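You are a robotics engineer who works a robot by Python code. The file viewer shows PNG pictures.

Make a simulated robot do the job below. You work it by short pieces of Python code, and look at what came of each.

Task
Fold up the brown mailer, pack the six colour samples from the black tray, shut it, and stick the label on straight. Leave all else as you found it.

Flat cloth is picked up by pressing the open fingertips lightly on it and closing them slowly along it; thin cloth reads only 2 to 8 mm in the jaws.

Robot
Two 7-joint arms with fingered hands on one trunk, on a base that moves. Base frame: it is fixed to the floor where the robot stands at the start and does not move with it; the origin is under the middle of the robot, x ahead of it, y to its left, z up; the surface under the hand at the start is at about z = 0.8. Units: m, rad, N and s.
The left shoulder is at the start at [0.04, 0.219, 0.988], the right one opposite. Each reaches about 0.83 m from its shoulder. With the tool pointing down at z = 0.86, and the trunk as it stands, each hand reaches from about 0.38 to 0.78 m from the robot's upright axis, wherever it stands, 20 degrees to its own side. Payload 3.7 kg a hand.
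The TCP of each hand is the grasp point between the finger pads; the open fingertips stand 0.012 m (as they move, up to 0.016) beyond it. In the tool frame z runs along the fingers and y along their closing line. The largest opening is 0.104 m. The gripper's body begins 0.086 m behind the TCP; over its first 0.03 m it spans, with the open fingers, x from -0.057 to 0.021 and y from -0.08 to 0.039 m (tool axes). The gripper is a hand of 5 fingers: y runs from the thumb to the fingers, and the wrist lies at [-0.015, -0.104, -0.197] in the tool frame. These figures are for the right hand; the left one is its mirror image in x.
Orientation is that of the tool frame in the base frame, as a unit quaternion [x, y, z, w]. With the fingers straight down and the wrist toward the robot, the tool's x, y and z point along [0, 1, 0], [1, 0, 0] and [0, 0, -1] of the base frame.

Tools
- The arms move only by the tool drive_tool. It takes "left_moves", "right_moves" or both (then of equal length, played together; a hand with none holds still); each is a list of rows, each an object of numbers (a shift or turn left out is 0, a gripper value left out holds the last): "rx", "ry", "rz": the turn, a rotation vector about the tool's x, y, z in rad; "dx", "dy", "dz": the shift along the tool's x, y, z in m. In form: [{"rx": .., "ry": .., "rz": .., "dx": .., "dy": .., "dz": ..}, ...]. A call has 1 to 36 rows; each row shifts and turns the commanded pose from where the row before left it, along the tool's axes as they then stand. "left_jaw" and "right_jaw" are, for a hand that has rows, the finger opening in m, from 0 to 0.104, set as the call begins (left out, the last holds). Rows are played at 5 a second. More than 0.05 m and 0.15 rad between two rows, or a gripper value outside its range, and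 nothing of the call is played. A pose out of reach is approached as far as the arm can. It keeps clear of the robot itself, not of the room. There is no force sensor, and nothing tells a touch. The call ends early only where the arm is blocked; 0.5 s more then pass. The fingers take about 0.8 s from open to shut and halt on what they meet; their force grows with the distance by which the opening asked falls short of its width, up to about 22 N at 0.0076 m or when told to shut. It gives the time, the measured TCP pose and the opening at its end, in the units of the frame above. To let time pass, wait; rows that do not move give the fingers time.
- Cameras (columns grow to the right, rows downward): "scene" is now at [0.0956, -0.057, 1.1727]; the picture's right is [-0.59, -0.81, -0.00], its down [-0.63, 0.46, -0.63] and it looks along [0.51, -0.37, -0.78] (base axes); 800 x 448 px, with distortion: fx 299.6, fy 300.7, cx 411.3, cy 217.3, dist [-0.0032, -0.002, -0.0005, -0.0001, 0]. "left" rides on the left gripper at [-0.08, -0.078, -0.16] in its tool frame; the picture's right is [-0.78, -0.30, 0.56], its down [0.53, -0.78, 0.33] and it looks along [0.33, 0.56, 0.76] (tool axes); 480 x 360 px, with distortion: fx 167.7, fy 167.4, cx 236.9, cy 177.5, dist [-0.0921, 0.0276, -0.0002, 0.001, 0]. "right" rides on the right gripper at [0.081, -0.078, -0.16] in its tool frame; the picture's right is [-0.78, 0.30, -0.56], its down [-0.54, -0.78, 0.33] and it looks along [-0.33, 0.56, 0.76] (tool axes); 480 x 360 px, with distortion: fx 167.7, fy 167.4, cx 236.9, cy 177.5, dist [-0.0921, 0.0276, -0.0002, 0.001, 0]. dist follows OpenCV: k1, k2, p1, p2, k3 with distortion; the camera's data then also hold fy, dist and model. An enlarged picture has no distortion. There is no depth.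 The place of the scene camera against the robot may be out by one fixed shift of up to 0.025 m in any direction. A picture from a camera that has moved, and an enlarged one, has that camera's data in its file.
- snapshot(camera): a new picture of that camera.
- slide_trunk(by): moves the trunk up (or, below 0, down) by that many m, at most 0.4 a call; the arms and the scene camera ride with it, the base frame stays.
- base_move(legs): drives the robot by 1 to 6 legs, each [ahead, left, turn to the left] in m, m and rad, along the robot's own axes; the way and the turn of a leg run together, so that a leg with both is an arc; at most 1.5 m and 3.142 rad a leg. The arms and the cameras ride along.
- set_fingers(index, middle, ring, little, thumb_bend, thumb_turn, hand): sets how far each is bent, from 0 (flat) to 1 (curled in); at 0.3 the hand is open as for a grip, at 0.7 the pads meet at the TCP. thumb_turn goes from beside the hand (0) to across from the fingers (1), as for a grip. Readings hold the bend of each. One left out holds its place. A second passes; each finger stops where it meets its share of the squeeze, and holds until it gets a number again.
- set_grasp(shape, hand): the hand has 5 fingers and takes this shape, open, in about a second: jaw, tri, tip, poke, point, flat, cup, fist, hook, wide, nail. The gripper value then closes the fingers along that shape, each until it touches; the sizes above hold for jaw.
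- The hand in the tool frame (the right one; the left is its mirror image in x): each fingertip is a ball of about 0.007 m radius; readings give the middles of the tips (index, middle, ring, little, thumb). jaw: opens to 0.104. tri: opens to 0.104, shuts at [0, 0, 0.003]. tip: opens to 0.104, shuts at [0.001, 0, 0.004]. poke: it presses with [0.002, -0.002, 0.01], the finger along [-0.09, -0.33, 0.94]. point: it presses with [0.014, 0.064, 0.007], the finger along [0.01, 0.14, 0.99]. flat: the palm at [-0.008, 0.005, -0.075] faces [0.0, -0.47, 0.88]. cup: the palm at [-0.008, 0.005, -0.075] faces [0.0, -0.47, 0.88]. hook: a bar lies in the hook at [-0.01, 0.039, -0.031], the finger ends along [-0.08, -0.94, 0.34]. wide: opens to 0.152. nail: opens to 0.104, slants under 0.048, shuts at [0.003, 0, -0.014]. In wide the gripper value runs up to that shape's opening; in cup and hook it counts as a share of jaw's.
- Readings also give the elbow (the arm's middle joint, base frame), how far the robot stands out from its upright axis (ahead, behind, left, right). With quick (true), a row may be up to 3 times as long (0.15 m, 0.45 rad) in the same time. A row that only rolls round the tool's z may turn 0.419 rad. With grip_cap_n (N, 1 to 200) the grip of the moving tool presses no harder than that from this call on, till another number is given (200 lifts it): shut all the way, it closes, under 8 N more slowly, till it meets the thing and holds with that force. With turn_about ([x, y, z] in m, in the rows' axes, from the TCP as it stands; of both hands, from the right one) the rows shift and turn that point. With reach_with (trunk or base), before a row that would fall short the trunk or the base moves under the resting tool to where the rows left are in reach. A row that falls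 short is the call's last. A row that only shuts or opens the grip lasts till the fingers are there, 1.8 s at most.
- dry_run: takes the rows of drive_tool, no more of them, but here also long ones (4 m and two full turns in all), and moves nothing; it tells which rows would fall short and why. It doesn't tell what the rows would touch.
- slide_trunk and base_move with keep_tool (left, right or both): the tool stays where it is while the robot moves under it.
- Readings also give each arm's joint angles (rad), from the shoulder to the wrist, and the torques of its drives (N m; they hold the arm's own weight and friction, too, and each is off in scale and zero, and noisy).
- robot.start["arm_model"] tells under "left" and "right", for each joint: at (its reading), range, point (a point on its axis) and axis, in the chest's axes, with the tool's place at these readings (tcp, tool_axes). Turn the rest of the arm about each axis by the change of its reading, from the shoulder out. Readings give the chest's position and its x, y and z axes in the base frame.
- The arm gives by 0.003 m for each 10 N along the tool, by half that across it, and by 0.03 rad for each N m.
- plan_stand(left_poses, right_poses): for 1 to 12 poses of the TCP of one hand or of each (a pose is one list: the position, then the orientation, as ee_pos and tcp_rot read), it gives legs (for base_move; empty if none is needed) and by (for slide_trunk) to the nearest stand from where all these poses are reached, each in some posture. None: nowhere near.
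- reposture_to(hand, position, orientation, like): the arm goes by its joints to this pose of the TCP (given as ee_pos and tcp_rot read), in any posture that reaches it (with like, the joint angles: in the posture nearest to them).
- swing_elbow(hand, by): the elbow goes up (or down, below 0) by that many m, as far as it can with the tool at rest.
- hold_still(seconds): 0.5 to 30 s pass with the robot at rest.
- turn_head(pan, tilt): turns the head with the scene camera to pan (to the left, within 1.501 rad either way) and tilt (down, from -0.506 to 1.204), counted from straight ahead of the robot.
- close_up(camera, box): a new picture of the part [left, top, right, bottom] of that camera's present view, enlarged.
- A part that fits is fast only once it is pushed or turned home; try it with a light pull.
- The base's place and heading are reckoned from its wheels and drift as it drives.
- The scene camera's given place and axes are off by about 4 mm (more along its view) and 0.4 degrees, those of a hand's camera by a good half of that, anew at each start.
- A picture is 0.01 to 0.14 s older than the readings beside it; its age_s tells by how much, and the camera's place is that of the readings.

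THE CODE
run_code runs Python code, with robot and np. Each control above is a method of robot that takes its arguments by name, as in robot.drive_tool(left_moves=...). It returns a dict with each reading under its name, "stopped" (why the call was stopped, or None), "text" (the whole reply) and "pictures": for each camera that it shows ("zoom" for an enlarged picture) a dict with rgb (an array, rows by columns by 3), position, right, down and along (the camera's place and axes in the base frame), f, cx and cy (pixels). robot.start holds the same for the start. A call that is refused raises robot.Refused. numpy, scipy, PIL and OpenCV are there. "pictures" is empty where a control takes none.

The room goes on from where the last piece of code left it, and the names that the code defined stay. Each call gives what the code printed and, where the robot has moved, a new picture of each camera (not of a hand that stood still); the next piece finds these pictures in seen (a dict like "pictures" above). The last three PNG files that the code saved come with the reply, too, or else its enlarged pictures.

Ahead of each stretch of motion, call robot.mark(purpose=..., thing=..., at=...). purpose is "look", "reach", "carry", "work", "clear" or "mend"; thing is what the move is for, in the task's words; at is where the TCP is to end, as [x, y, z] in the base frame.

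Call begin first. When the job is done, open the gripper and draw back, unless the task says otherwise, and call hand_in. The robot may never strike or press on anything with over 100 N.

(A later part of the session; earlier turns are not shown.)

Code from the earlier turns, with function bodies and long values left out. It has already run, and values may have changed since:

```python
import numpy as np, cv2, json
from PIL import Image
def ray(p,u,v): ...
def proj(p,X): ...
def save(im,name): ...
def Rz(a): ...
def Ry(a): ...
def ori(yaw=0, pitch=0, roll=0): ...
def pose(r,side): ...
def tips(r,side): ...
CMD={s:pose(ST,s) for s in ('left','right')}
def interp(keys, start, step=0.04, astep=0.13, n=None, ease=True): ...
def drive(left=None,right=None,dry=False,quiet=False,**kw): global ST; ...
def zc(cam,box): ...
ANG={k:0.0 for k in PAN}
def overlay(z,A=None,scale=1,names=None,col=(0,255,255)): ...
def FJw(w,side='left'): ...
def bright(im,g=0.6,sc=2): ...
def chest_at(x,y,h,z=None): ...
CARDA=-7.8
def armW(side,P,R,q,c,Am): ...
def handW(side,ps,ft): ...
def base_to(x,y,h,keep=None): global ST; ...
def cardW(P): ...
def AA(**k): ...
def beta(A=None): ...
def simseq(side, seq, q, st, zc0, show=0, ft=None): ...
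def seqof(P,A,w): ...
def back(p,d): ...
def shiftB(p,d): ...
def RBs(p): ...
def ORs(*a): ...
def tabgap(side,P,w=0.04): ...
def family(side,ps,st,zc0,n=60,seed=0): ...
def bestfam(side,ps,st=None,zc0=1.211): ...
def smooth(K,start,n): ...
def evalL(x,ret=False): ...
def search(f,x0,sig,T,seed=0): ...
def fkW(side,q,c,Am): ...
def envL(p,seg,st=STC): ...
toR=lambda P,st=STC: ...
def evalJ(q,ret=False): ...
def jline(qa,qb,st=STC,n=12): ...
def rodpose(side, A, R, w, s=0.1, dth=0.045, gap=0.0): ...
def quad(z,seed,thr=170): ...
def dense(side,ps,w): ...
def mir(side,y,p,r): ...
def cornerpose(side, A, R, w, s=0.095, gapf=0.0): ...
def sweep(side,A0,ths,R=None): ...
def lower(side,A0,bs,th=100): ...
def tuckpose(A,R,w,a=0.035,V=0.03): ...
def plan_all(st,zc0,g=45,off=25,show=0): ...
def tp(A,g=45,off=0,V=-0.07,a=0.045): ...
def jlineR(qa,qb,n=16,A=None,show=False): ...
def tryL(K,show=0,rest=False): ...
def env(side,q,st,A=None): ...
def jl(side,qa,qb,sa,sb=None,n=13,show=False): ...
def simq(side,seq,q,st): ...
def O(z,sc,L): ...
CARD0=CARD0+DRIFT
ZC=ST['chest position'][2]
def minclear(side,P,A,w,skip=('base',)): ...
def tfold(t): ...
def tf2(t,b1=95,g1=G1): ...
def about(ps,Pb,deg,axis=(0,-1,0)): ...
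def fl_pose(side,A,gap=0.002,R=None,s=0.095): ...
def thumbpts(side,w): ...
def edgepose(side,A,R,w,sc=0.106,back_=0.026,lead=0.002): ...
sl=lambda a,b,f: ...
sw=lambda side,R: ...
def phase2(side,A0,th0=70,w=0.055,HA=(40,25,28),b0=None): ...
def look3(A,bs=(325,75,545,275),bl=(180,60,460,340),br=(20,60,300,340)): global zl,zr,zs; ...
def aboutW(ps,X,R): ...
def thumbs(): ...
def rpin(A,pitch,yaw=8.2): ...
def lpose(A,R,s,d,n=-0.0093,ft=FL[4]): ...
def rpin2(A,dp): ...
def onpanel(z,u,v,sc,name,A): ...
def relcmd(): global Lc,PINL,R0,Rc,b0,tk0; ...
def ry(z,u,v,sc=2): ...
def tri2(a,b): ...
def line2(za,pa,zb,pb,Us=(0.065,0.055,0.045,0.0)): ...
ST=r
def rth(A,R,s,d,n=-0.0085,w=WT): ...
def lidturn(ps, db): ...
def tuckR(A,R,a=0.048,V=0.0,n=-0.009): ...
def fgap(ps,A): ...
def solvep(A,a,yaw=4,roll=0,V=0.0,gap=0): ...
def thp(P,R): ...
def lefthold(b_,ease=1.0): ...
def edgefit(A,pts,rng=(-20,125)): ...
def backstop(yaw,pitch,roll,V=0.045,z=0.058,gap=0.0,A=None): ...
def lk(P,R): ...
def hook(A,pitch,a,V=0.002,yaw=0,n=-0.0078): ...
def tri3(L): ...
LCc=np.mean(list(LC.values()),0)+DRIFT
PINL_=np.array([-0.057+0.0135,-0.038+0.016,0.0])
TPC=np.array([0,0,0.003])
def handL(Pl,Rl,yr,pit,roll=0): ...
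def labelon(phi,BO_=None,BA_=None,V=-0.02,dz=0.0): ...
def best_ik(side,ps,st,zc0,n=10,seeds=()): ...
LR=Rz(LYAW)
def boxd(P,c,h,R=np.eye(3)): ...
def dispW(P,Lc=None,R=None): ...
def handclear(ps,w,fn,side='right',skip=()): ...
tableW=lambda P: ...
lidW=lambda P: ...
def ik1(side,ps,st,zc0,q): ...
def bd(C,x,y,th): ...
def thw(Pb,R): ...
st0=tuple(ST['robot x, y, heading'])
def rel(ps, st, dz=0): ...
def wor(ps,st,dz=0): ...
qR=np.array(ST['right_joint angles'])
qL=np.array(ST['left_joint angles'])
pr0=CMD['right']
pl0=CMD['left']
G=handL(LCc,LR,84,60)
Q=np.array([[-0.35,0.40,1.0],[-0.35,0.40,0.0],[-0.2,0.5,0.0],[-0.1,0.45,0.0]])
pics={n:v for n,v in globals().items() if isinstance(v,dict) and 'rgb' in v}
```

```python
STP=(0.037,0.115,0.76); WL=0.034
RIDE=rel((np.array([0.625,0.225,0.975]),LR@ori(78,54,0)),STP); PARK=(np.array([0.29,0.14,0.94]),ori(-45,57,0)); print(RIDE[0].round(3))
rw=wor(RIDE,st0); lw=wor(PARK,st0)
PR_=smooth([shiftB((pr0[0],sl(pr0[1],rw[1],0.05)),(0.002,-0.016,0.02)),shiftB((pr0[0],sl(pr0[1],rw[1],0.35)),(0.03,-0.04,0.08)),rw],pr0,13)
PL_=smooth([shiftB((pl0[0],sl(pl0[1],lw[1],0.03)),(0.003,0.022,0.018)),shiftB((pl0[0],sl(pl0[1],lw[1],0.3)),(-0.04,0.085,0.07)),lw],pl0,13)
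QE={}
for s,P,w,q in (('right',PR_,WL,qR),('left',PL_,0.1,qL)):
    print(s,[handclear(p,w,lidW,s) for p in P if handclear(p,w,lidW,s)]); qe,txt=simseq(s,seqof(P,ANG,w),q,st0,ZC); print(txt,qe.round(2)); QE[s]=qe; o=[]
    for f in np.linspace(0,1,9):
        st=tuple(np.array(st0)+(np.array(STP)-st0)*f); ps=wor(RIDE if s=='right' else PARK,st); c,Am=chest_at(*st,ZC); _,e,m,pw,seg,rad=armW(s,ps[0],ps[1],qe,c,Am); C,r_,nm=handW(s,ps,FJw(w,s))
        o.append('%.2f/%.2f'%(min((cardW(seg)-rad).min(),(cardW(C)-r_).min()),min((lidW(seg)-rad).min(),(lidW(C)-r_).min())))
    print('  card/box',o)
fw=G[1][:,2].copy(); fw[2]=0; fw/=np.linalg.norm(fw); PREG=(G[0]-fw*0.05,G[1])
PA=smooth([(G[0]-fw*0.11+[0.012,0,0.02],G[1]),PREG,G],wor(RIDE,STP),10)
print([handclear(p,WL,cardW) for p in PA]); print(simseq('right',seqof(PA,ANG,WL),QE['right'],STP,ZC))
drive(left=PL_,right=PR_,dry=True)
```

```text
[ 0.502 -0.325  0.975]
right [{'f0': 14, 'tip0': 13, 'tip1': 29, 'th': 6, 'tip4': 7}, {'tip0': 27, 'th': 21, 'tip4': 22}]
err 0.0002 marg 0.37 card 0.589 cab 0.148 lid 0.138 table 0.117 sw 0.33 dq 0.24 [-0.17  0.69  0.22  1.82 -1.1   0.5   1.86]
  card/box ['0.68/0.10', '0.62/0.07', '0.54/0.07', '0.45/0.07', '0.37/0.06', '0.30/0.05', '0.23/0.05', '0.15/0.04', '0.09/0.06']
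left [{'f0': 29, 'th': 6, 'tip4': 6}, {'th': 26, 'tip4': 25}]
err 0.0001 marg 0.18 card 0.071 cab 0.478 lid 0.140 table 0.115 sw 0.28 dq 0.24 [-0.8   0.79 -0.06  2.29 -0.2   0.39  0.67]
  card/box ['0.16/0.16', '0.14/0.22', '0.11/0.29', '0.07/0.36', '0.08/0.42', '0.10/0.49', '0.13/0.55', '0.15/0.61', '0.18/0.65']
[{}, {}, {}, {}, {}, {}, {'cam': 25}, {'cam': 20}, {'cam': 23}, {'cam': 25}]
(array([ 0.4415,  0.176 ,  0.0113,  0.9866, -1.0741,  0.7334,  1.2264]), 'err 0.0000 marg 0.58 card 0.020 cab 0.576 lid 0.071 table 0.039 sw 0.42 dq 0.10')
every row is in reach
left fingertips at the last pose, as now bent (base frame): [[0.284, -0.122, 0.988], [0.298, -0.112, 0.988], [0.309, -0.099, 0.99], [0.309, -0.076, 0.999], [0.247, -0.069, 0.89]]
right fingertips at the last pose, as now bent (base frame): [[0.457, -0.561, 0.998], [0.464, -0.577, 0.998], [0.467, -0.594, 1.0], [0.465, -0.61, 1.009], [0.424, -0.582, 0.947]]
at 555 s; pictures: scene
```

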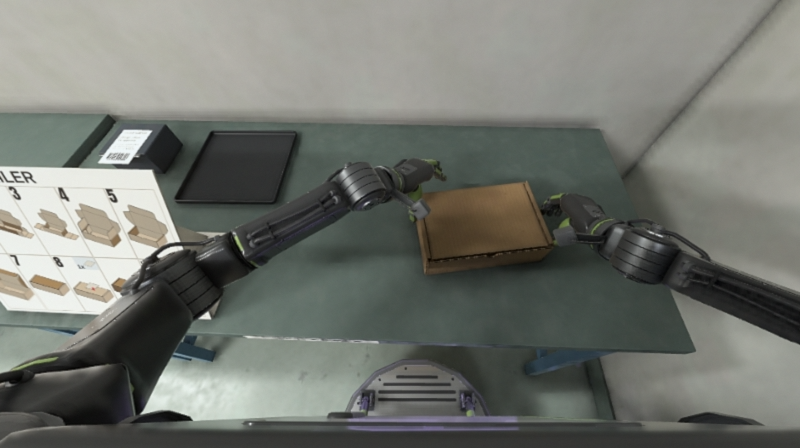

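```python
RIDE=(RIDE[0]+[0,0,0.02],RIDE[1]); rw=wor(RIDE,st0)
PR_=smooth([shiftB((pr0[0],sl(pr0[1],rw[1],0.05)),(0.002,-0.016,0.02)),shiftB((pr0[0],sl(pr0[1],rw[1],0.35)),(0.03,-0.04,0.085)),rw],pr0,13)
robot.mark(purpose='clear',thing='shut mailer',at=rw[0].round(4).tolist())
r=drive(left=PL_,right=PR_,right_jaw=WL)
print(r['text'][r['text'].find('robot x'):][:300])
for s,w in (('right',WL),('left',0.1)):
    o=[]; qe=np.array(r[s+'_joint angles']); pr=rel(pose(r,s),st0)
    for f in np.linspace(0,1,9):
        st=tuple(np.array(st0)+(np.array(STP)-st0)*f); ps=wor(pr,st); c,Am=chest_at(*st,ZC); _,e,m,pw,seg,rad=armW(s,ps[0],ps[1],qe,c,Am); C,r_,nm=handW(s,ps,FJw(w,s))
        o.append('%.2f/%.2f'%(min((cardW(seg)-rad).min(),(cardW(C)-r_).min()),min((lidW(seg)-rad).min(),(lidW(C)-r_).min())))
    print(s,'card/box',o)
z6=zc('scene',[120,255,215,315]); save(bright(z6['rgb'],0.9,1.5),'a.png')
zs=zc('scene',[400,160,580,290]); save(overlay(dict(zs,rgb=bright(zs['rgb'],0.8,1)),ANG,scale=2,names=['lid','F']),'b.png')
```

```text
t 559.5
left tcp [-0.1147  0.2886  0.1423] meas-cmd mm [-1.6  1.7  2.3] rot [-0.001 -0.001  0.005] w 0.1034 elbow [-0.466  0.64   0.247] q [-0.81  0.8  -0.05  2.3  -0.17  0.39  0.64]
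   tips [[-0.0983, 0.2576, 0.1901], [-0.084, 0.267, 0.1897], [-0.0727, 0.2807, 0.1923], [-0.0715, 0.3028, 0.1999], [-0.1341, 0.3128, 0.0915]]
right tcp [ 0.0341 -0.2008  0.1948] meas-cmd mm [-2.5  1.2 -0.2] rot [-0.006  0.001 -0.001] w 0.0359 elbow [-0.46  -0.303  0.256] q [-0.24  1.03  0.03  1.87 -0.3   0.25  1.28]
   tips [[0.0482, -0.1891, 0.2121], [0.0544, -0.2051, 0.2123], [0.0565, -0.2226, 0.2146], [0.0549, -0.2377, 0.2241], [0.0222, -0.2052, 0.1734]]
robot x, y, heading: [-0.0326, -0.2091, -0.081]
stands out: [0.534, 0.304, 0.524, 0.564]
chest position: [-0.0296, -0.2099, 1.2171]
chest axes: [[0.9966, -0.0825, 0.0001], [0.0825, 0.9966, 0.0005], [-0.0002, -0.0005, 1.0]]
head pan, tilt: [0.0, 0.998]
right card/box ['0.68/0.11', '0.62/0.09', '0.54/0.09', '0.45/0.10', '0.37/0.10', '0.29/0.10', '0.23/0.11', '0.15/0.11', '0.08/0.12']
left card/box ['0.16/0.16', '0.14/0.23', '0.11/0.29', '0.08/0.36', '0.08/0.42', '0.11/0.49', '0.13/0.55', '0.16/0.61', '0.18/0.65']
at 560 s; pictures: scene, right, left, a.png, b.png
```

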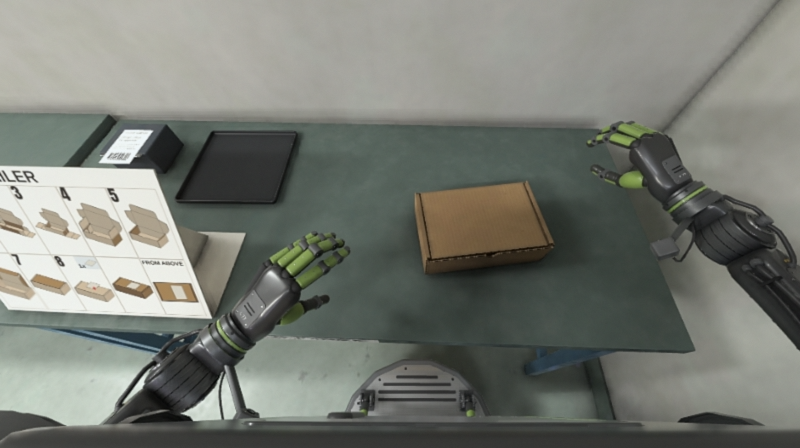

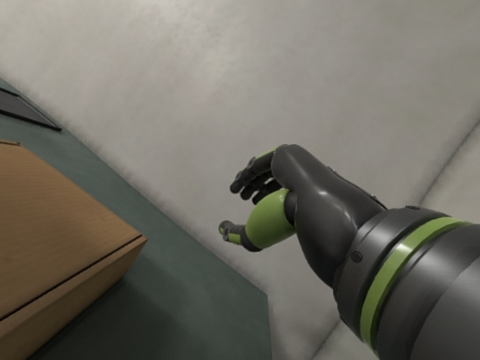

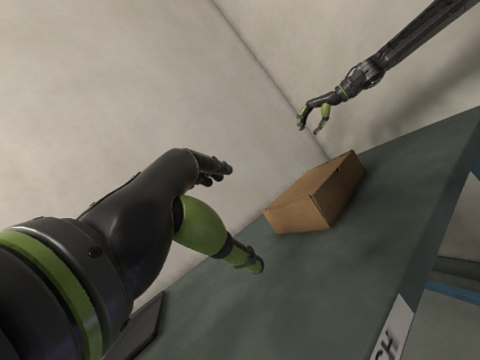

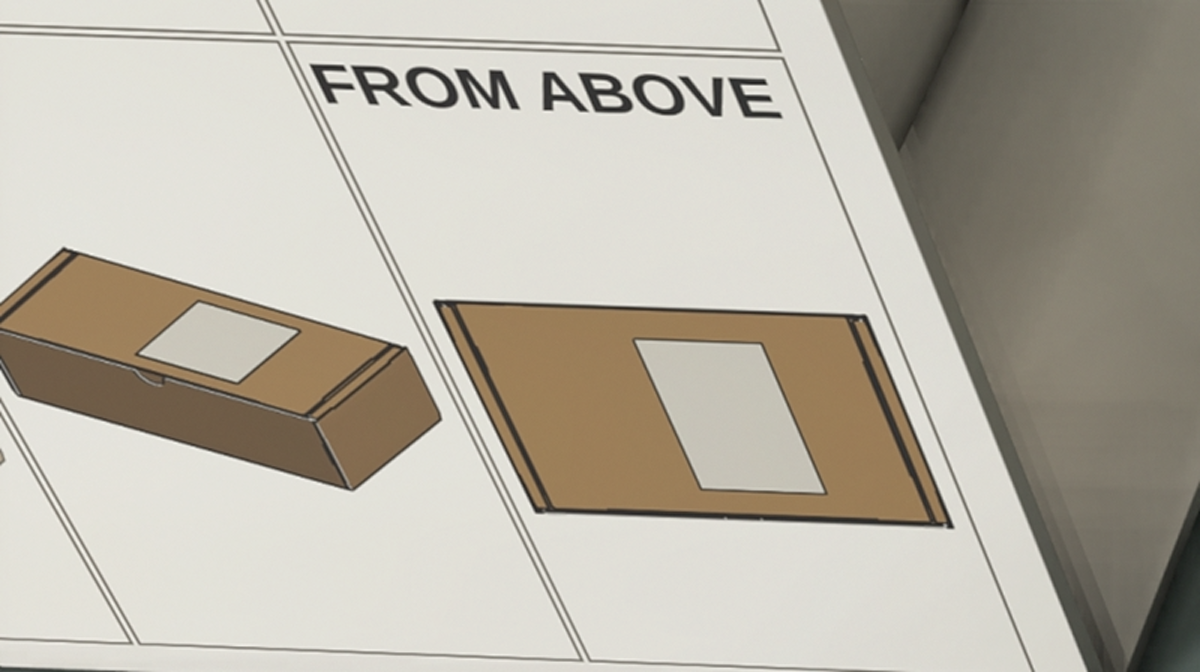

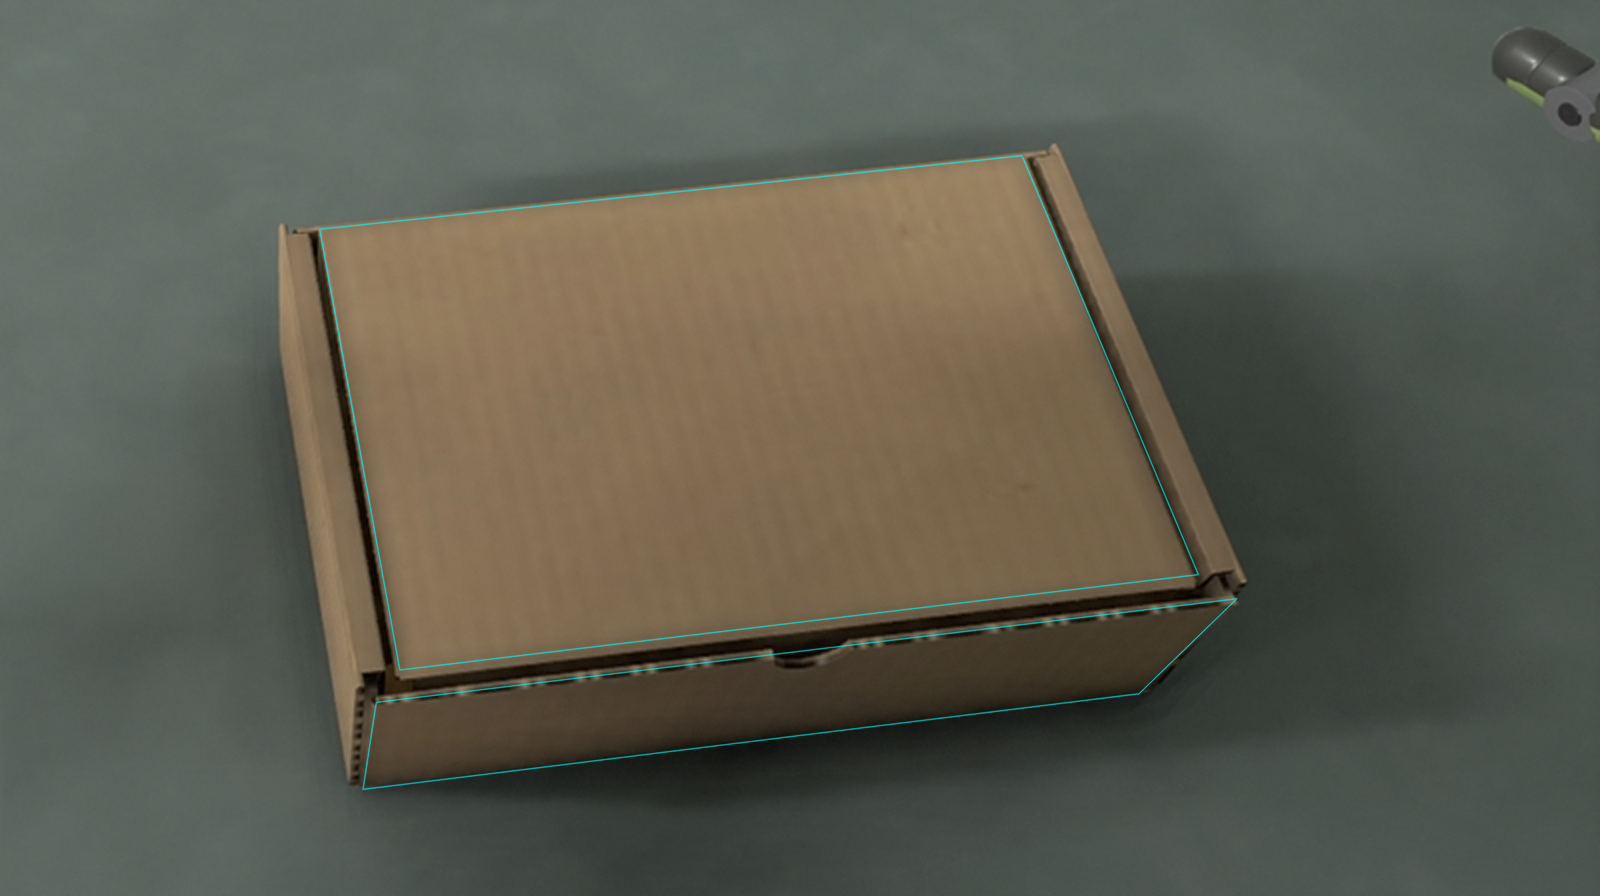

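```python
Hm=cv2.getPerspectiveTransform(np.float32([(434,300),(865,316),(953,528),(538,513)]),np.float32([(0.081,0.1272),(0.081,-0.1272),(-0.0815,-0.1272),(-0.0815,0.1272)]))
Lq=cv2.perspectiveTransform(np.float32([[(633,338),(762,343),(827,494),(700,489)]]),Hm)[0]; print(Lq.round(4),Lq.mean(0))
zbox0=zs
STP=(0.03,0.12,0.76)
robot.mark(purpose='reach',thing='label',at=wor(RIDE,STP)[0].round(4).tolist())
r=base_to(*STP); print(r['text'][r['text'].find('robot x'):][:200])
zs=zc('scene',[300,60,700,400]); save(bright(zs['rgb'],0.8,2),'a.png')
```

```text
[[ 0.0579  0.0183]
 [ 0.0578 -0.0583]
 [-0.0579 -0.0578]
 [-0.0575  0.0195]] [ 0.0001 -0.0196]
base None 562.3 [0.0358, 0.1222, 0.754]
robot x, y, heading: [0.0358, 0.1222, 0.754]
stands out: [0.534, 0.304, 0.522, 0.565]
chest position: [0.037, 0.119, 1.2175]
chest axes: [[0.7297, 0.6838, 0.0008], [-0.6838, 0.7297, 0.0018], [0.0006,
at 562 s; pictures: scene, right, left, a.png
```

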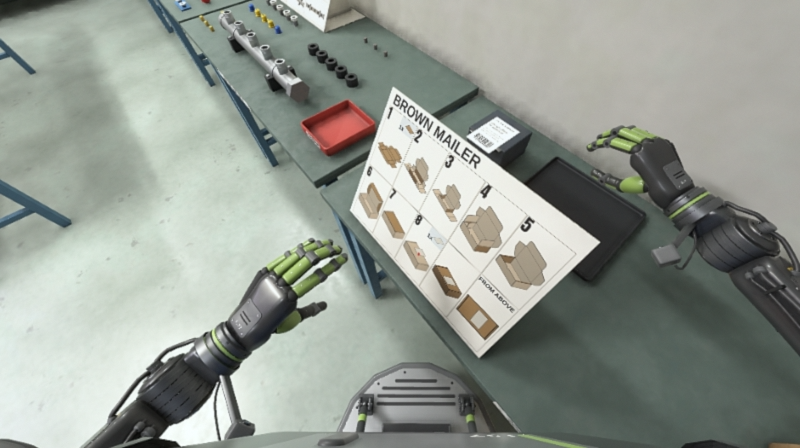

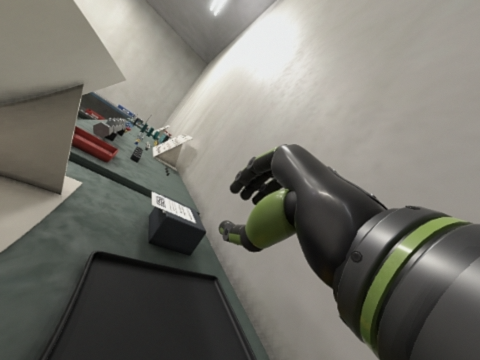

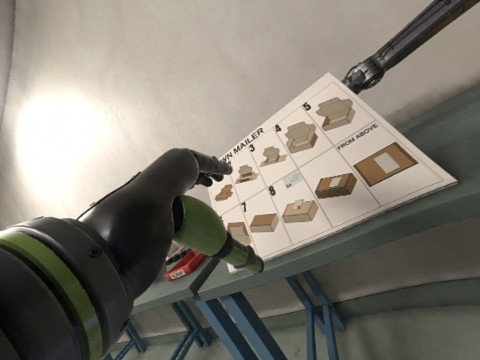

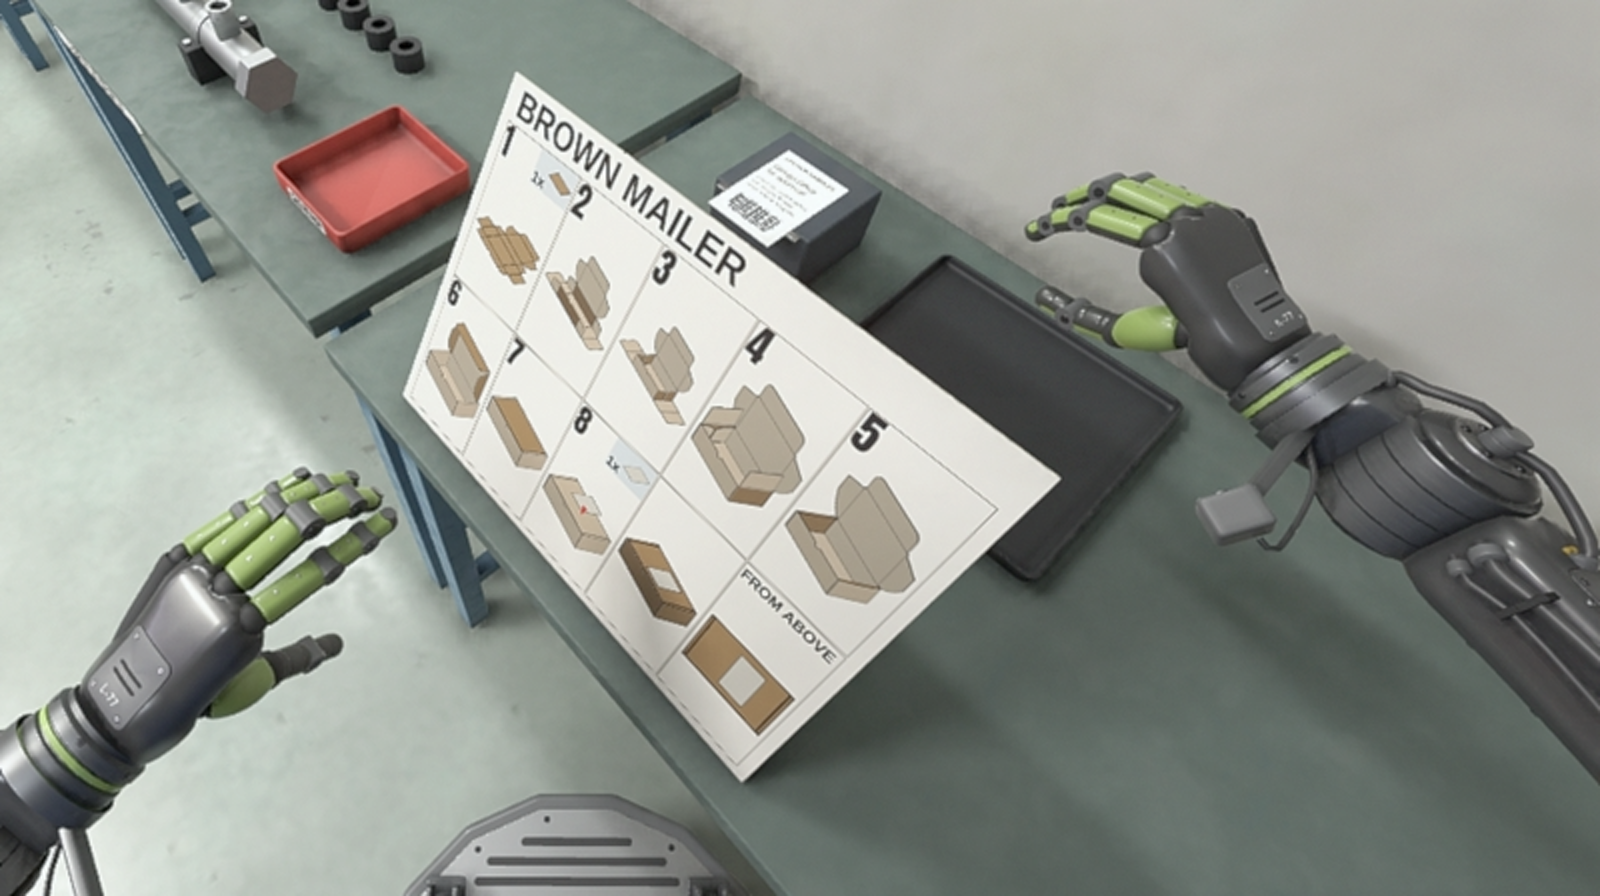

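```python
import inspect
s0=robot.snapshot(camera='scene')['pictures']['scene']; r0=robot.snapshot(camera='right')['pictures']['right']
save(s0['rgb'],'s0.png')
zs=zc('scene',[430,95,563,170]); zr=zc('right',[125,165,225,240])
print(zs['rgb'].shape,zr['rgb'].shape, zs['position'],zr['position'])
def labc(Lc,R,dz=0): return np.array([Lc+R@np.array([a*0.057,b*0.038,dz]) for a,b in [(-1,-1),(1,-1),(1,1),(-1,1)]])
print(labc(LCc,LR)); print(proj(zs,labc(LCc,LR))); print(proj(zr,labc(LCc,LR)))
save(zs['rgb'],'zs.png'); save(zr['rgb'],'zr.png')
```

```text
(448, 800, 3) (358, 480, 3) [0.1137 0.2036 1.4006] [0.4862 0.0843 1.024 ]
[[0.6201 0.4308 0.8756]
 [0.7332 0.4165 0.8756]
 [0.7428 0.4919 0.8756]
 [0.6297 0.5062 0.8756]]
[[345.7074 337.4642]
 [529.3397 213.7096]
 [394.8011 123.1073]
 [211.9888 237.0049]]
[[147.9458 183.974 ]
 [350.0497 267.7202]
 [322.2889 203.5292]
 [147.4366 123.4819]]
at 562 s; pictures: s0.png, zs.png, zr.png
```

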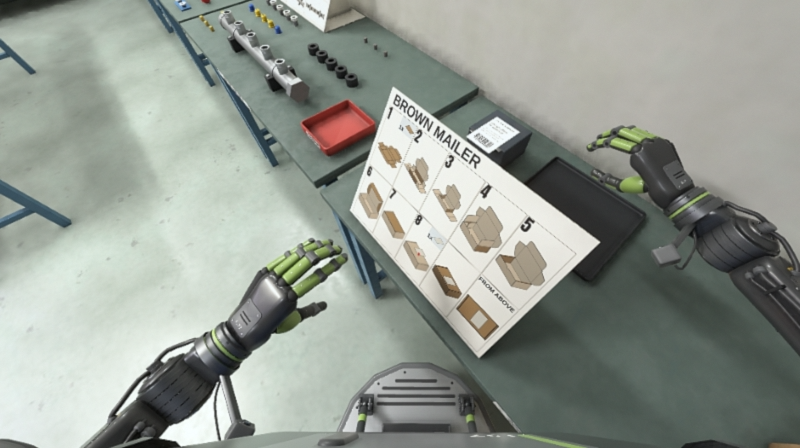

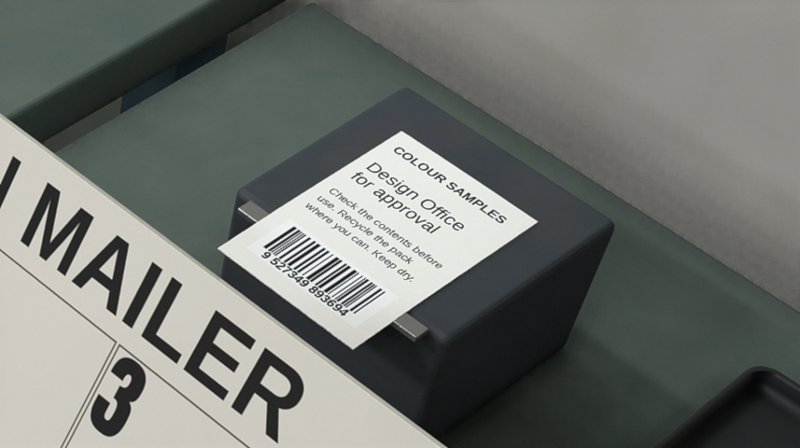

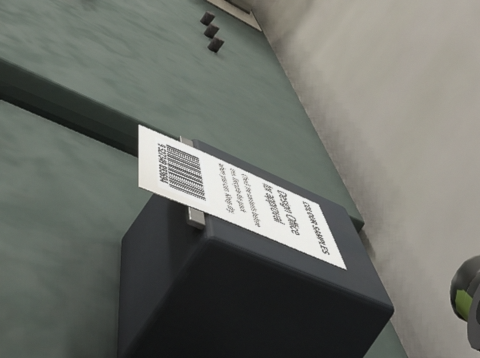

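```python
def quadfit(z,guess,thr=None):
    g=z['rgb'].astype(float).mean(2); from scipy.ndimage import map_coordinates as mc
    guess=np.array(guess,float); c=guess.mean(0); L=[]
    for i in range(4):
        a,b=guess[i],guess[(i+1)%4]; t=(b-a)/np.linalg.norm(b-a); n=np.array([t[1],-t[0]]); 
        if n@((a+b)/2-c)<0: n=-n
        pts=[]
        for s in np.linspace(0.08,0.92,40):
            p=a+s*(b-a); ks=np.linspace(-4,5,37); v=mc(g,[(p[1]+ks*n[1]),(p[0]+ks*n[0])],order=1); dv=-np.diff(v); j=np.argmax(dv); 
            lo,hi=max(j-4,0),min(j+5,len(dv)); w=np.clip(dv[lo:hi],0,None); k=((ks[:-1]+0.125)[lo:hi]*w).sum()/w.sum(); pts.append(p+k*n)
        pts=np.array(pts)
        for it in range(3):
            m=pts.mean(0); u=np.linalg.svd(pts-m)[2]; e=np.abs((pts-m)@u[1]); pts=pts[e<=max(np.percentile(e,80),0.3)]
        L.append((m,u[0]))
    C=[]
    for i in range(4):
        (m1,d1),(m2,d2)=L[i-1],L[i]; k=np.linalg.solve(np.c_[d1,-d2],m2-m1); C.append(m1+k[0]*d1)
    return np.array(C)
qs=quadfit(zs,[(352,349),(538,222),(402,131),(218,248)]); qr=quadfit(zr,[(139,186),(346,269),(319,204),(139,125)])
print(qs,qr)
P=[tri2(ray(zs,*a),ray(zr,*b)) for a,b in zip(qs,qr)]
for p,e in P: print(p,round(e*1000,1))
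X=np.array([p for p,e in P]); print([np.linalg.norm(X[i]-X[i-1]) for i in range(4)])
from scipy.optimize import least_squares
def fitlab(obs,x0,free=(0,1,2,3)):
    x0=np.array(x0,float)
    def mk(x):
        y=x0.copy(); y[list(free)]=x; return y
    def res(x):
        y=mk(x); R=Rz(y[3])@Ry(y[4]); C=labc(y[:3],R); return np.concatenate([((proj(z,C)-q)/z['f']).ravel()*1000 for z,q in obs])
    s=least_squares(res,x0[list(free)]); return mk(s.x),np.abs(s.fun).max()
for o in ([(zs,qs)],[(zr,qr)],[(zs,qs),(zr,qr)]): print(fitlab(o,[*LCc,-7.2,0]))
print(Rz(10))
```

```text
[[351.4667 348.7312]
 [538.0106 221.1566]
 [401.2407 129.9637]
 [215.6753 247.4776]] [[138.3876 184.4966]
 [346.8368 269.5405]
 [318.2139 203.7838]
 [137.7401 122.395 ]]
[0.6147 0.4247 0.8768] 1.1
[0.7284 0.4105 0.8773] 1.8
[0.7375 0.4861 0.8772] 1.9
[0.6236 0.5002 0.8767] 1.5
[np.float64(0.07599856187287173), np.float64(0.11463632906429845), np.float64(0.0760970154579769), np.float64(0.1147976426037073)]
(array([ 0.6714,  0.453 ,  0.8824, -7.0471,  0.    ]), np.float64(0.5675371028260553))
(array([ 0.6745,  0.4534,  0.8773, -6.7476,  0.    ]), np.float64(0.5258342542047355))
(array([ 0.6754,  0.455 ,  0.8769, -6.9146,  0.    ]), np.float64(2.0716828278615194))
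[[ 0.9848 -0.1736  0.    ]
 [ 0.1736  0.9848  0.    ]
 [ 0.      0.      1.    ]]
at 562 s; pictures: none, as the robot has not moved
```

```python
LC_old=LCc.copy(); LCc=np.array([0.675,0.454,0.8768]); LYAW=-6.9; LR=Rz(LYAW)
zk=zc('scene',[330,70,620,370]); save(zk['rgb'],'zk.png'); print(zk['rgb'].shape)
print(CARD0,CARDA)
cc=lambda C0,a:np.array([C0+Rz(a)@np.array(p) for p in [(0,0,0),(0.155,0,0.262),(0.155,0.43,0.262),(0,0.43,0)]])
print(proj(zk,cc(CARD0,CARDA)))
print(PINL_,TPC)
```

```text
(448, 800, 3)
[0.2584 0.1782 0.8   ] -7.8
[[401.2618 421.9223]
 [583.3724 250.3786]
 [280.3775  17.8278]
 [212.837  200.3403]]
[-0.0435 -0.022   0.    ] [0.    0.    0.003]
at 562 s; pictures: zk.png
```

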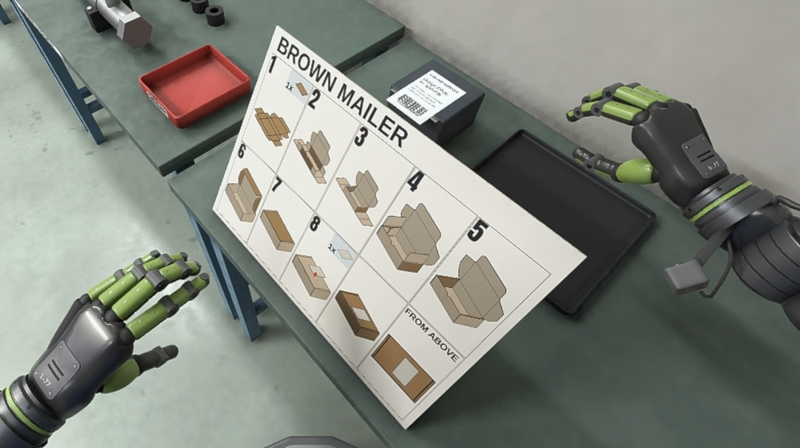

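```python
def rs(x): return (proj(zk,cc(np.array([x[0],x[1],0.8]),x[2]))-np.array([(406,429),(586,257),(277,26),(213,209)])).ravel()
s=least_squares(rs,[0.2584,0.1782,-7.8]); print(s.x,s.fun.round(1))
CARD0_old=CARD0.copy(); CARD0=np.array([s.x[0],s.x[1],0.8]); CARDA=s.x[2]
za=zc('scene',[395,215,530,350]); 
# rectify onto card plane
def rect(z,C0,a,y0,y1,s0_,s1_,ppm=4000):
    up=Rz(a)@np.array([0.155,0,0.262]); up/=np.linalg.norm(up); lf=Rz(a)@np.array([0,1,0])
    ys=np.arange(y1,y0,-1/ppm); ss=np.arange(s1_,s0_,-1/ppm); Y,S=np.meshgrid(ys,ss); X=C0+Y[...,None]*lf+S[...,None]*up
    uv=proj(z,X.reshape(-1,3)).reshape(*Y.shape,2).astype(np.float32); return cv2.remap(z['rgb'],uv[...,0],uv[...,1],cv2.INTER_CUBIC)
zb=zc('scene',[440,275,520,350]); 
save(rect(za,CARD0,CARDA,0,0.28,0,0.15,3500),'c1.png'); save(rect(zb,CARD0,CARDA,0,0.1,0,0.14,6000),'c2.png')
```

```text
[ 0.2546  0.1693 -6.6781] [-0.7  0.8  2.3  0.2 -0.5 -2.5 -2.7 -1.5]
at 562 s; pictures: c1.png, c2.png
```

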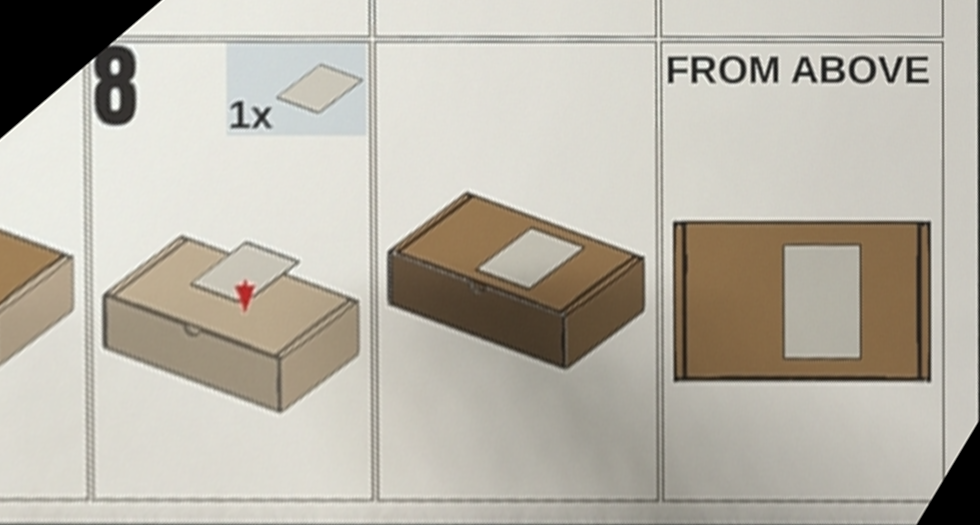

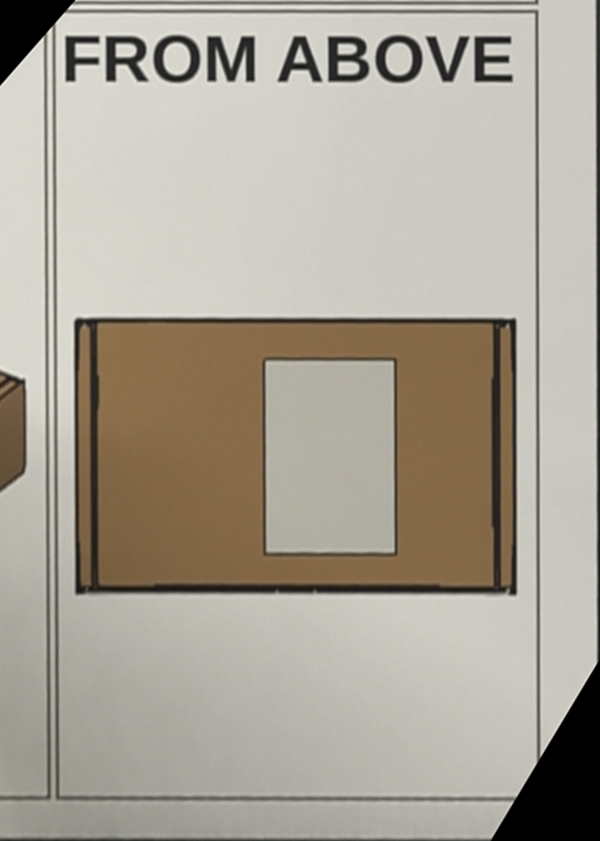

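```python
st=tuple(ST['robot x, y, heading']); ZC=ST['chest position'][2]; q0=np.array(ST['right_joint angles']); print(st,ZC,q0, ST['right_gripper_width'], ST['right_fingertips'])
G=handL(LCc,LR,84,60); fw=Rz(LYAW+84)@np.array([1,0,0]); print(G[0],G[1],fw)
G1=(G[0]-0.11*fw+np.array([0.012,0,0.02]),G[1]); G2=(G[0]-0.05*fw,G[1])
P=smooth([G1,G2],CMD['right'],None)+interp(G2,G,3) if False else None
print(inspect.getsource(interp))
P1=smooth([G1,G2],CMD['right'],None); print(len(P1))
for p in P1: print(p[0], handclear(p,WL,dispW), handclear(p,WL,cardW), handclear(p,WL,lambda C:C[:,2]-0.814))
print(handclear(G,WL,dispW),handclear(G,WL,cardW),handclear(G,0.0,dispW))
print(simseq('right',seqof(P1+[G],AA,WL),q0,st,ZC,2)[1])
```

```text
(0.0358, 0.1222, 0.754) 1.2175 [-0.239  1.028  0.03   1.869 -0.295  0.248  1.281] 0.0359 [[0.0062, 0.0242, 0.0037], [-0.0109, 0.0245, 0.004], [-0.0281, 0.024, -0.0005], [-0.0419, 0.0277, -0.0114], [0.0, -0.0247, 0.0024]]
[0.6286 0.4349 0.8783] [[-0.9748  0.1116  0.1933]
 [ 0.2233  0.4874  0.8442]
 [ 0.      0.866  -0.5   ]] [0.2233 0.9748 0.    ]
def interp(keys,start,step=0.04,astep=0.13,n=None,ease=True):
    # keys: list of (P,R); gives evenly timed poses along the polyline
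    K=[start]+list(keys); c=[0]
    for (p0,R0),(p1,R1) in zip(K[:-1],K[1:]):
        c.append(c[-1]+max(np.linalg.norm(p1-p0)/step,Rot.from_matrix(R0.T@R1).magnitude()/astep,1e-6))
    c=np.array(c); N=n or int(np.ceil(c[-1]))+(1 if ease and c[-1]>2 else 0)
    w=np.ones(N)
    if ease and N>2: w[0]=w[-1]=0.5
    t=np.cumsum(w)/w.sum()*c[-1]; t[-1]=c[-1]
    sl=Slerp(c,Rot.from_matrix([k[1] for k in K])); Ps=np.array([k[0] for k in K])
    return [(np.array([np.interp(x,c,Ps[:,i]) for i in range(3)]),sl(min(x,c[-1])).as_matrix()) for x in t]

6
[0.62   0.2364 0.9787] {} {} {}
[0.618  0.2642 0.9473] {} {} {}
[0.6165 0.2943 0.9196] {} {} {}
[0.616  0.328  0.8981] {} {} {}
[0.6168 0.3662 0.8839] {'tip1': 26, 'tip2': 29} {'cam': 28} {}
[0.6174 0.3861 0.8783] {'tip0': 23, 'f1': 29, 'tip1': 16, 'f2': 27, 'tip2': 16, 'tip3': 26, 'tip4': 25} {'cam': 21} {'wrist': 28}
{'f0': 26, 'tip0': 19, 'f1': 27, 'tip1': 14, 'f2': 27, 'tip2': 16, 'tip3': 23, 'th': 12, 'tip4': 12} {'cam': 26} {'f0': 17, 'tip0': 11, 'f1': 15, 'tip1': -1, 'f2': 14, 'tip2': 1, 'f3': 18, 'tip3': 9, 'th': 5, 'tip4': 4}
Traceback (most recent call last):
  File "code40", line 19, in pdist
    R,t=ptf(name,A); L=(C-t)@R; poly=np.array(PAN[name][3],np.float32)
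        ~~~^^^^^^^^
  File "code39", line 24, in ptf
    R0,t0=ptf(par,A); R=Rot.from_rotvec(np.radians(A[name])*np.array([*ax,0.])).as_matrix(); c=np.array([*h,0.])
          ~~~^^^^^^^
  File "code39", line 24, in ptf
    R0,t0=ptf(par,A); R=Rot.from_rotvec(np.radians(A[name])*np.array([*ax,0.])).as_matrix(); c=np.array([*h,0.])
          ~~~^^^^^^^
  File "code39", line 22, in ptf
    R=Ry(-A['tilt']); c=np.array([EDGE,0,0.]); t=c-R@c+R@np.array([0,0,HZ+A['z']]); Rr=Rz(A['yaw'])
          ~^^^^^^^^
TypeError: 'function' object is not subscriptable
at 562 s; pictures: none, as the robot has not moved
```

```python
A_=AA(*([0]*len([p for p in inspect.signature(AA).parameters.values() if p.default is inspect._empty and p.kind==p.POSITIONAL_OR_KEYWORD])))
print(simseq('right',seqof(P1+[G],A_,WL),q0,st,ZC,1)[1])
drive(right=P1+[((G2[0]+G[0])/2,G[1]),G],dry=True)
```

```text
0 e0.000 m0.71 card0.078 cab0.574 lid0.106 tab0.162 sw0.41 dq0.07 el [ 0.38 -0.21  1.04] [-0.16  0.96 -0.04  1.8  -0.32  0.3   1.25]
1 e0.000 m0.85 card0.087 cab0.575 lid0.091 tab0.122 sw0.44 dq0.13 el [ 0.38 -0.18  1.  ] [-0.04  0.84 -0.14  1.67 -0.36  0.4   1.18]
2 e0.000 m0.99 card0.080 cab0.575 lid0.097 tab0.087 sw0.47 dq0.15 el [ 0.38 -0.14  0.98] [ 0.07  0.73 -0.22  1.52 -0.39  0.49  1.12]
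3 e0.000 m1.03 card0.054 cab0.575 lid0.119 tab0.061 sw0.50 dq0.14 el [ 0.38 -0.1   0.97] [ 0.17  0.63 -0.28  1.38 -0.42  0.55  1.07]
4 e0.000 m0.94 card0.028 cab0.575 lid0.149 tab0.047 sw0.52 dq0.12 el [ 0.39 -0.06  0.96] [ 0.27  0.54 -0.33  1.26 -0.45  0.56  1.03]
5 e0.000 m0.89 card0.021 cab0.575 lid0.167 tab0.041 sw0.53 dq0.06 el [ 0.39 -0.04  0.96] [ 0.31  0.49 -0.35  1.2  -0.46  0.56  1.02]
6 e0.000 m0.79 card0.026 cab0.575 lid0.217 tab0.041 sw0.55 dq0.18 el [0.4  0.01 0.96] [ 0.46  0.39 -0.4   1.02 -0.49  0.58  0.99]
err 0.0001 marg 0.71 card 0.021 cab 0.574 lid 0.091 table 0.041 sw 0.41 dq 0.18
every row is in reach
right fingertips at the last pose, as now bent (base frame): [[0.626, 0.453, 0.896], [0.643, 0.449, 0.896], [0.659, 0.442, 0.898], [0.67, 0.43, 0.907], [0.626, 0.426, 0.855]]
at 562 s; pictures: scene
```

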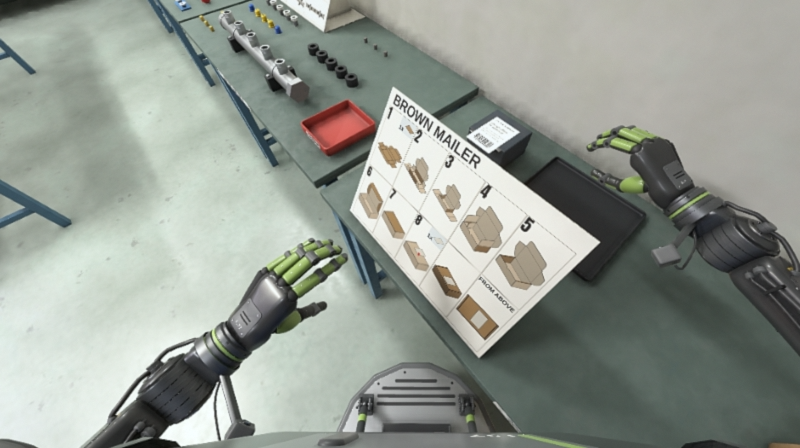

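```python
G2=(G[0]-0.05*fw+np.array([0.004,0,0]),G[1]); P1=smooth([G1,G2],CMD['right'],7)
robot.mark(purpose='reach',thing='label',at=[float(x) for x in G[0]])
r=drive(right=P1)
print(ST['right_joint angles'],ST['right_joint torques'],ST['chest position'])
```

```text
t 564.7
right tcp [0.264  0.7494 0.0768] meas-cmd mm [ 0.2  1.4 -1.5] rot [0.    0.002 0.004] w 0.0359 elbow [0.016 0.33  0.155] q [ 0.33  0.5  -0.36  1.18 -0.44  0.57  1.01]
   tips [[0.2621, 0.7658, 0.0959], [0.2787, 0.7616, 0.096], [0.2942, 0.753, 0.0978], [0.3055, 0.742, 0.1064], [0.2612, 0.7395, 0.0542]]
[0.33, 0.497, -0.365, 1.183, -0.445, 0.572, 1.009] [16.74, 5.15, 4.72, 3.82, 0.54, 0.54, 0.04] [0.0376, 0.1217, 1.2166]
at 565 s; pictures: scene, right
```

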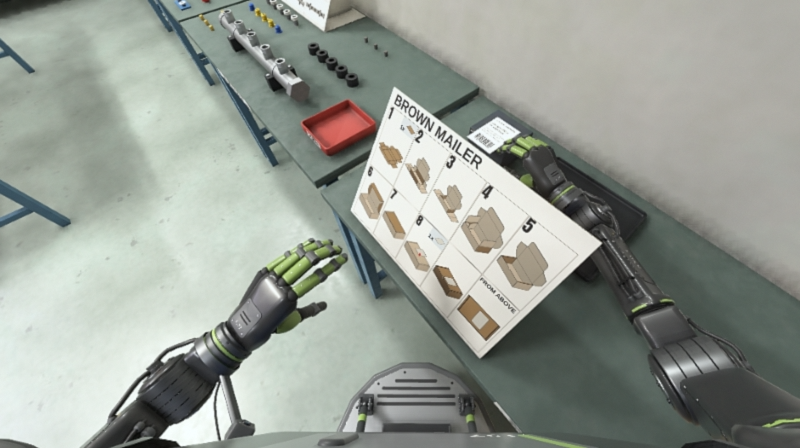

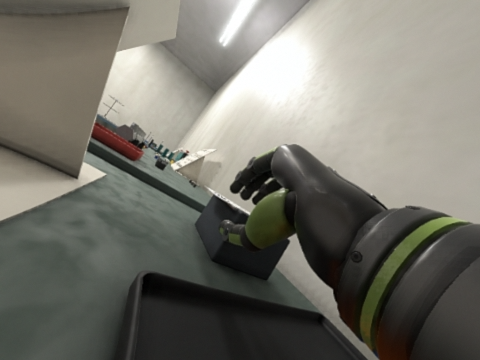

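```python
zr=zc('right',[190,165,280,255]); zs=zc('scene',[450,105,560,175])
from PIL import ImageDraw
def mark_(z,pts,name,k=1,col=(255,0,0)):
    im=Image.fromarray(z['rgb']).resize((z['rgb'].shape[1]*k,z['rgb'].shape[0]*k),Image.LANCZOS); d=ImageDraw.Draw(im)
    for u,v in proj(z,pts):
        u=(u+0.5)*k-0.5; v=(v+0.5)*k-0.5; d.ellipse([u-2,v-2,u+2,v+2],outline=col)
    im.save(name)
ps=pose(ST,'right'); T=np.array([ps[0]+ps[1]@np.array(t) for t in ST['right_fingertips']]); print(T)
plate=np.array([LCc+LR@np.array([-0.0325,s*0.052,-0.001]) for s in (-1,1)])
mark_(zr,np.vstack([labc(LCc,LR),T,plate]),'a.png',2); mark_(zs,np.vstack([labc(LCc,LR),T,plate]),'b.png')
```

```text
[[0.6189 0.4038 0.8959]
 [0.6357 0.4004 0.896 ]
 [0.6516 0.3926 0.8978]
 [0.6634 0.3822 0.9064]
 [0.6193 0.3775 0.8542]]
at 565 s; pictures: a.png, b.png
```

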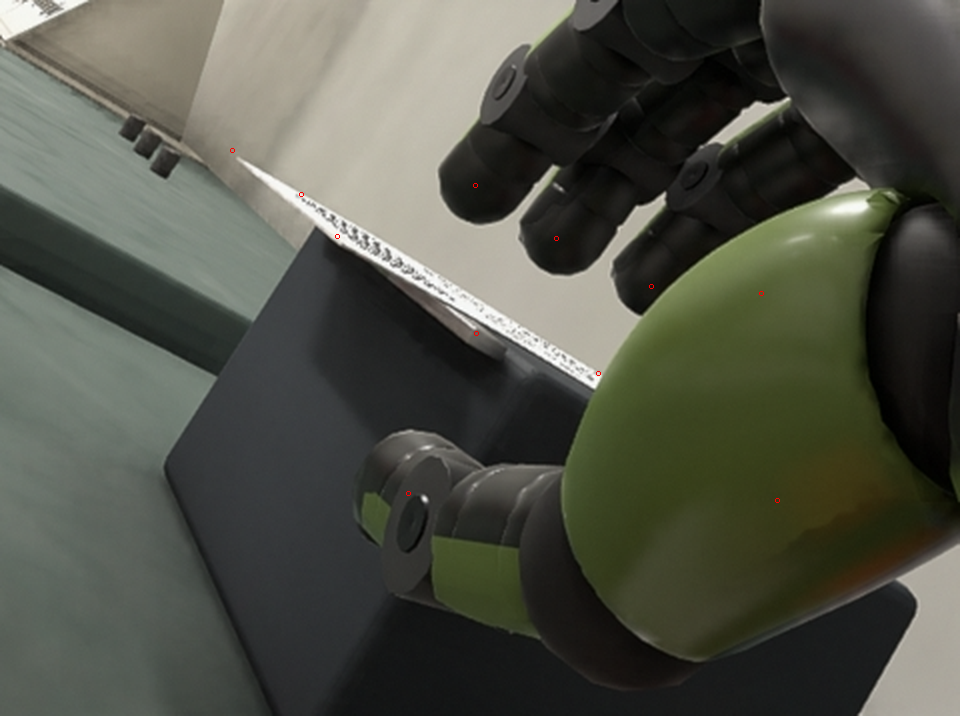

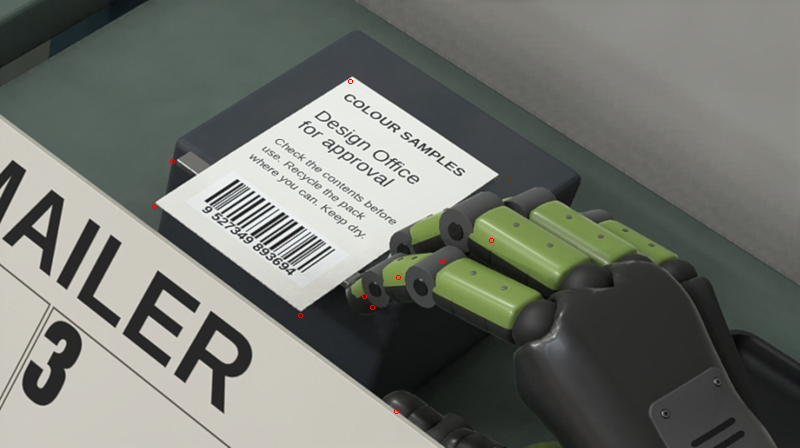

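```python
Gc=(G[0]+np.array([0,0,0.0008]),G[1])
P=interp([Gc],CMD['right'],n=4)
robot.mark(purpose='reach',thing='label',at=[float(x) for x in Gc[0]])
r=drive(right=P)
print(tips(ST,'right'), (tips(ST,'right')-LCc)@LR)
zr=zc('right',[190,165,280,255]); 
mark_(zr,np.vstack([labc(LCc,LR),tips(ST,'right'),plate]),'a.png',2)
zs=zc('scene',[450,105,560,175]); mark_(zs,np.vstack([labc(LCc,LR),tips(ST,'right'),plate]),'b.png')
```

```text
t 565.8
right tcp [0.2728 0.7984 0.079 ] meas-cmd mm [-0.5  2.1 -0.1] rot [0.    0.002 0.004] w 0.0359 elbow [0.026 0.378 0.159] q [ 0.46  0.4  -0.41  1.03 -0.47  0.57  0.99]
   tips [[0.271, 0.8148, 0.0981], [0.2875, 0.8106, 0.0982], [0.303, 0.802, 0.1], [0.3143, 0.791, 0.1086], [0.27, 0.7885, 0.0564]]
[[0.6253 0.4532 0.8981]
 [0.6421 0.4498 0.8982]
 [0.658  0.442  0.9   ]
 [0.6698 0.4316 0.9086]
 [0.6257 0.4269 0.8564]] [[-0.0492 -0.0068  0.0213]
 [-0.0321 -0.0081  0.0214]
 [-0.0154 -0.0139  0.0232]
 [-0.0024 -0.0229  0.0318]
 [-0.0457 -0.0328 -0.0204]]
at 566 s; pictures: scene, right, a.png, b.png
```

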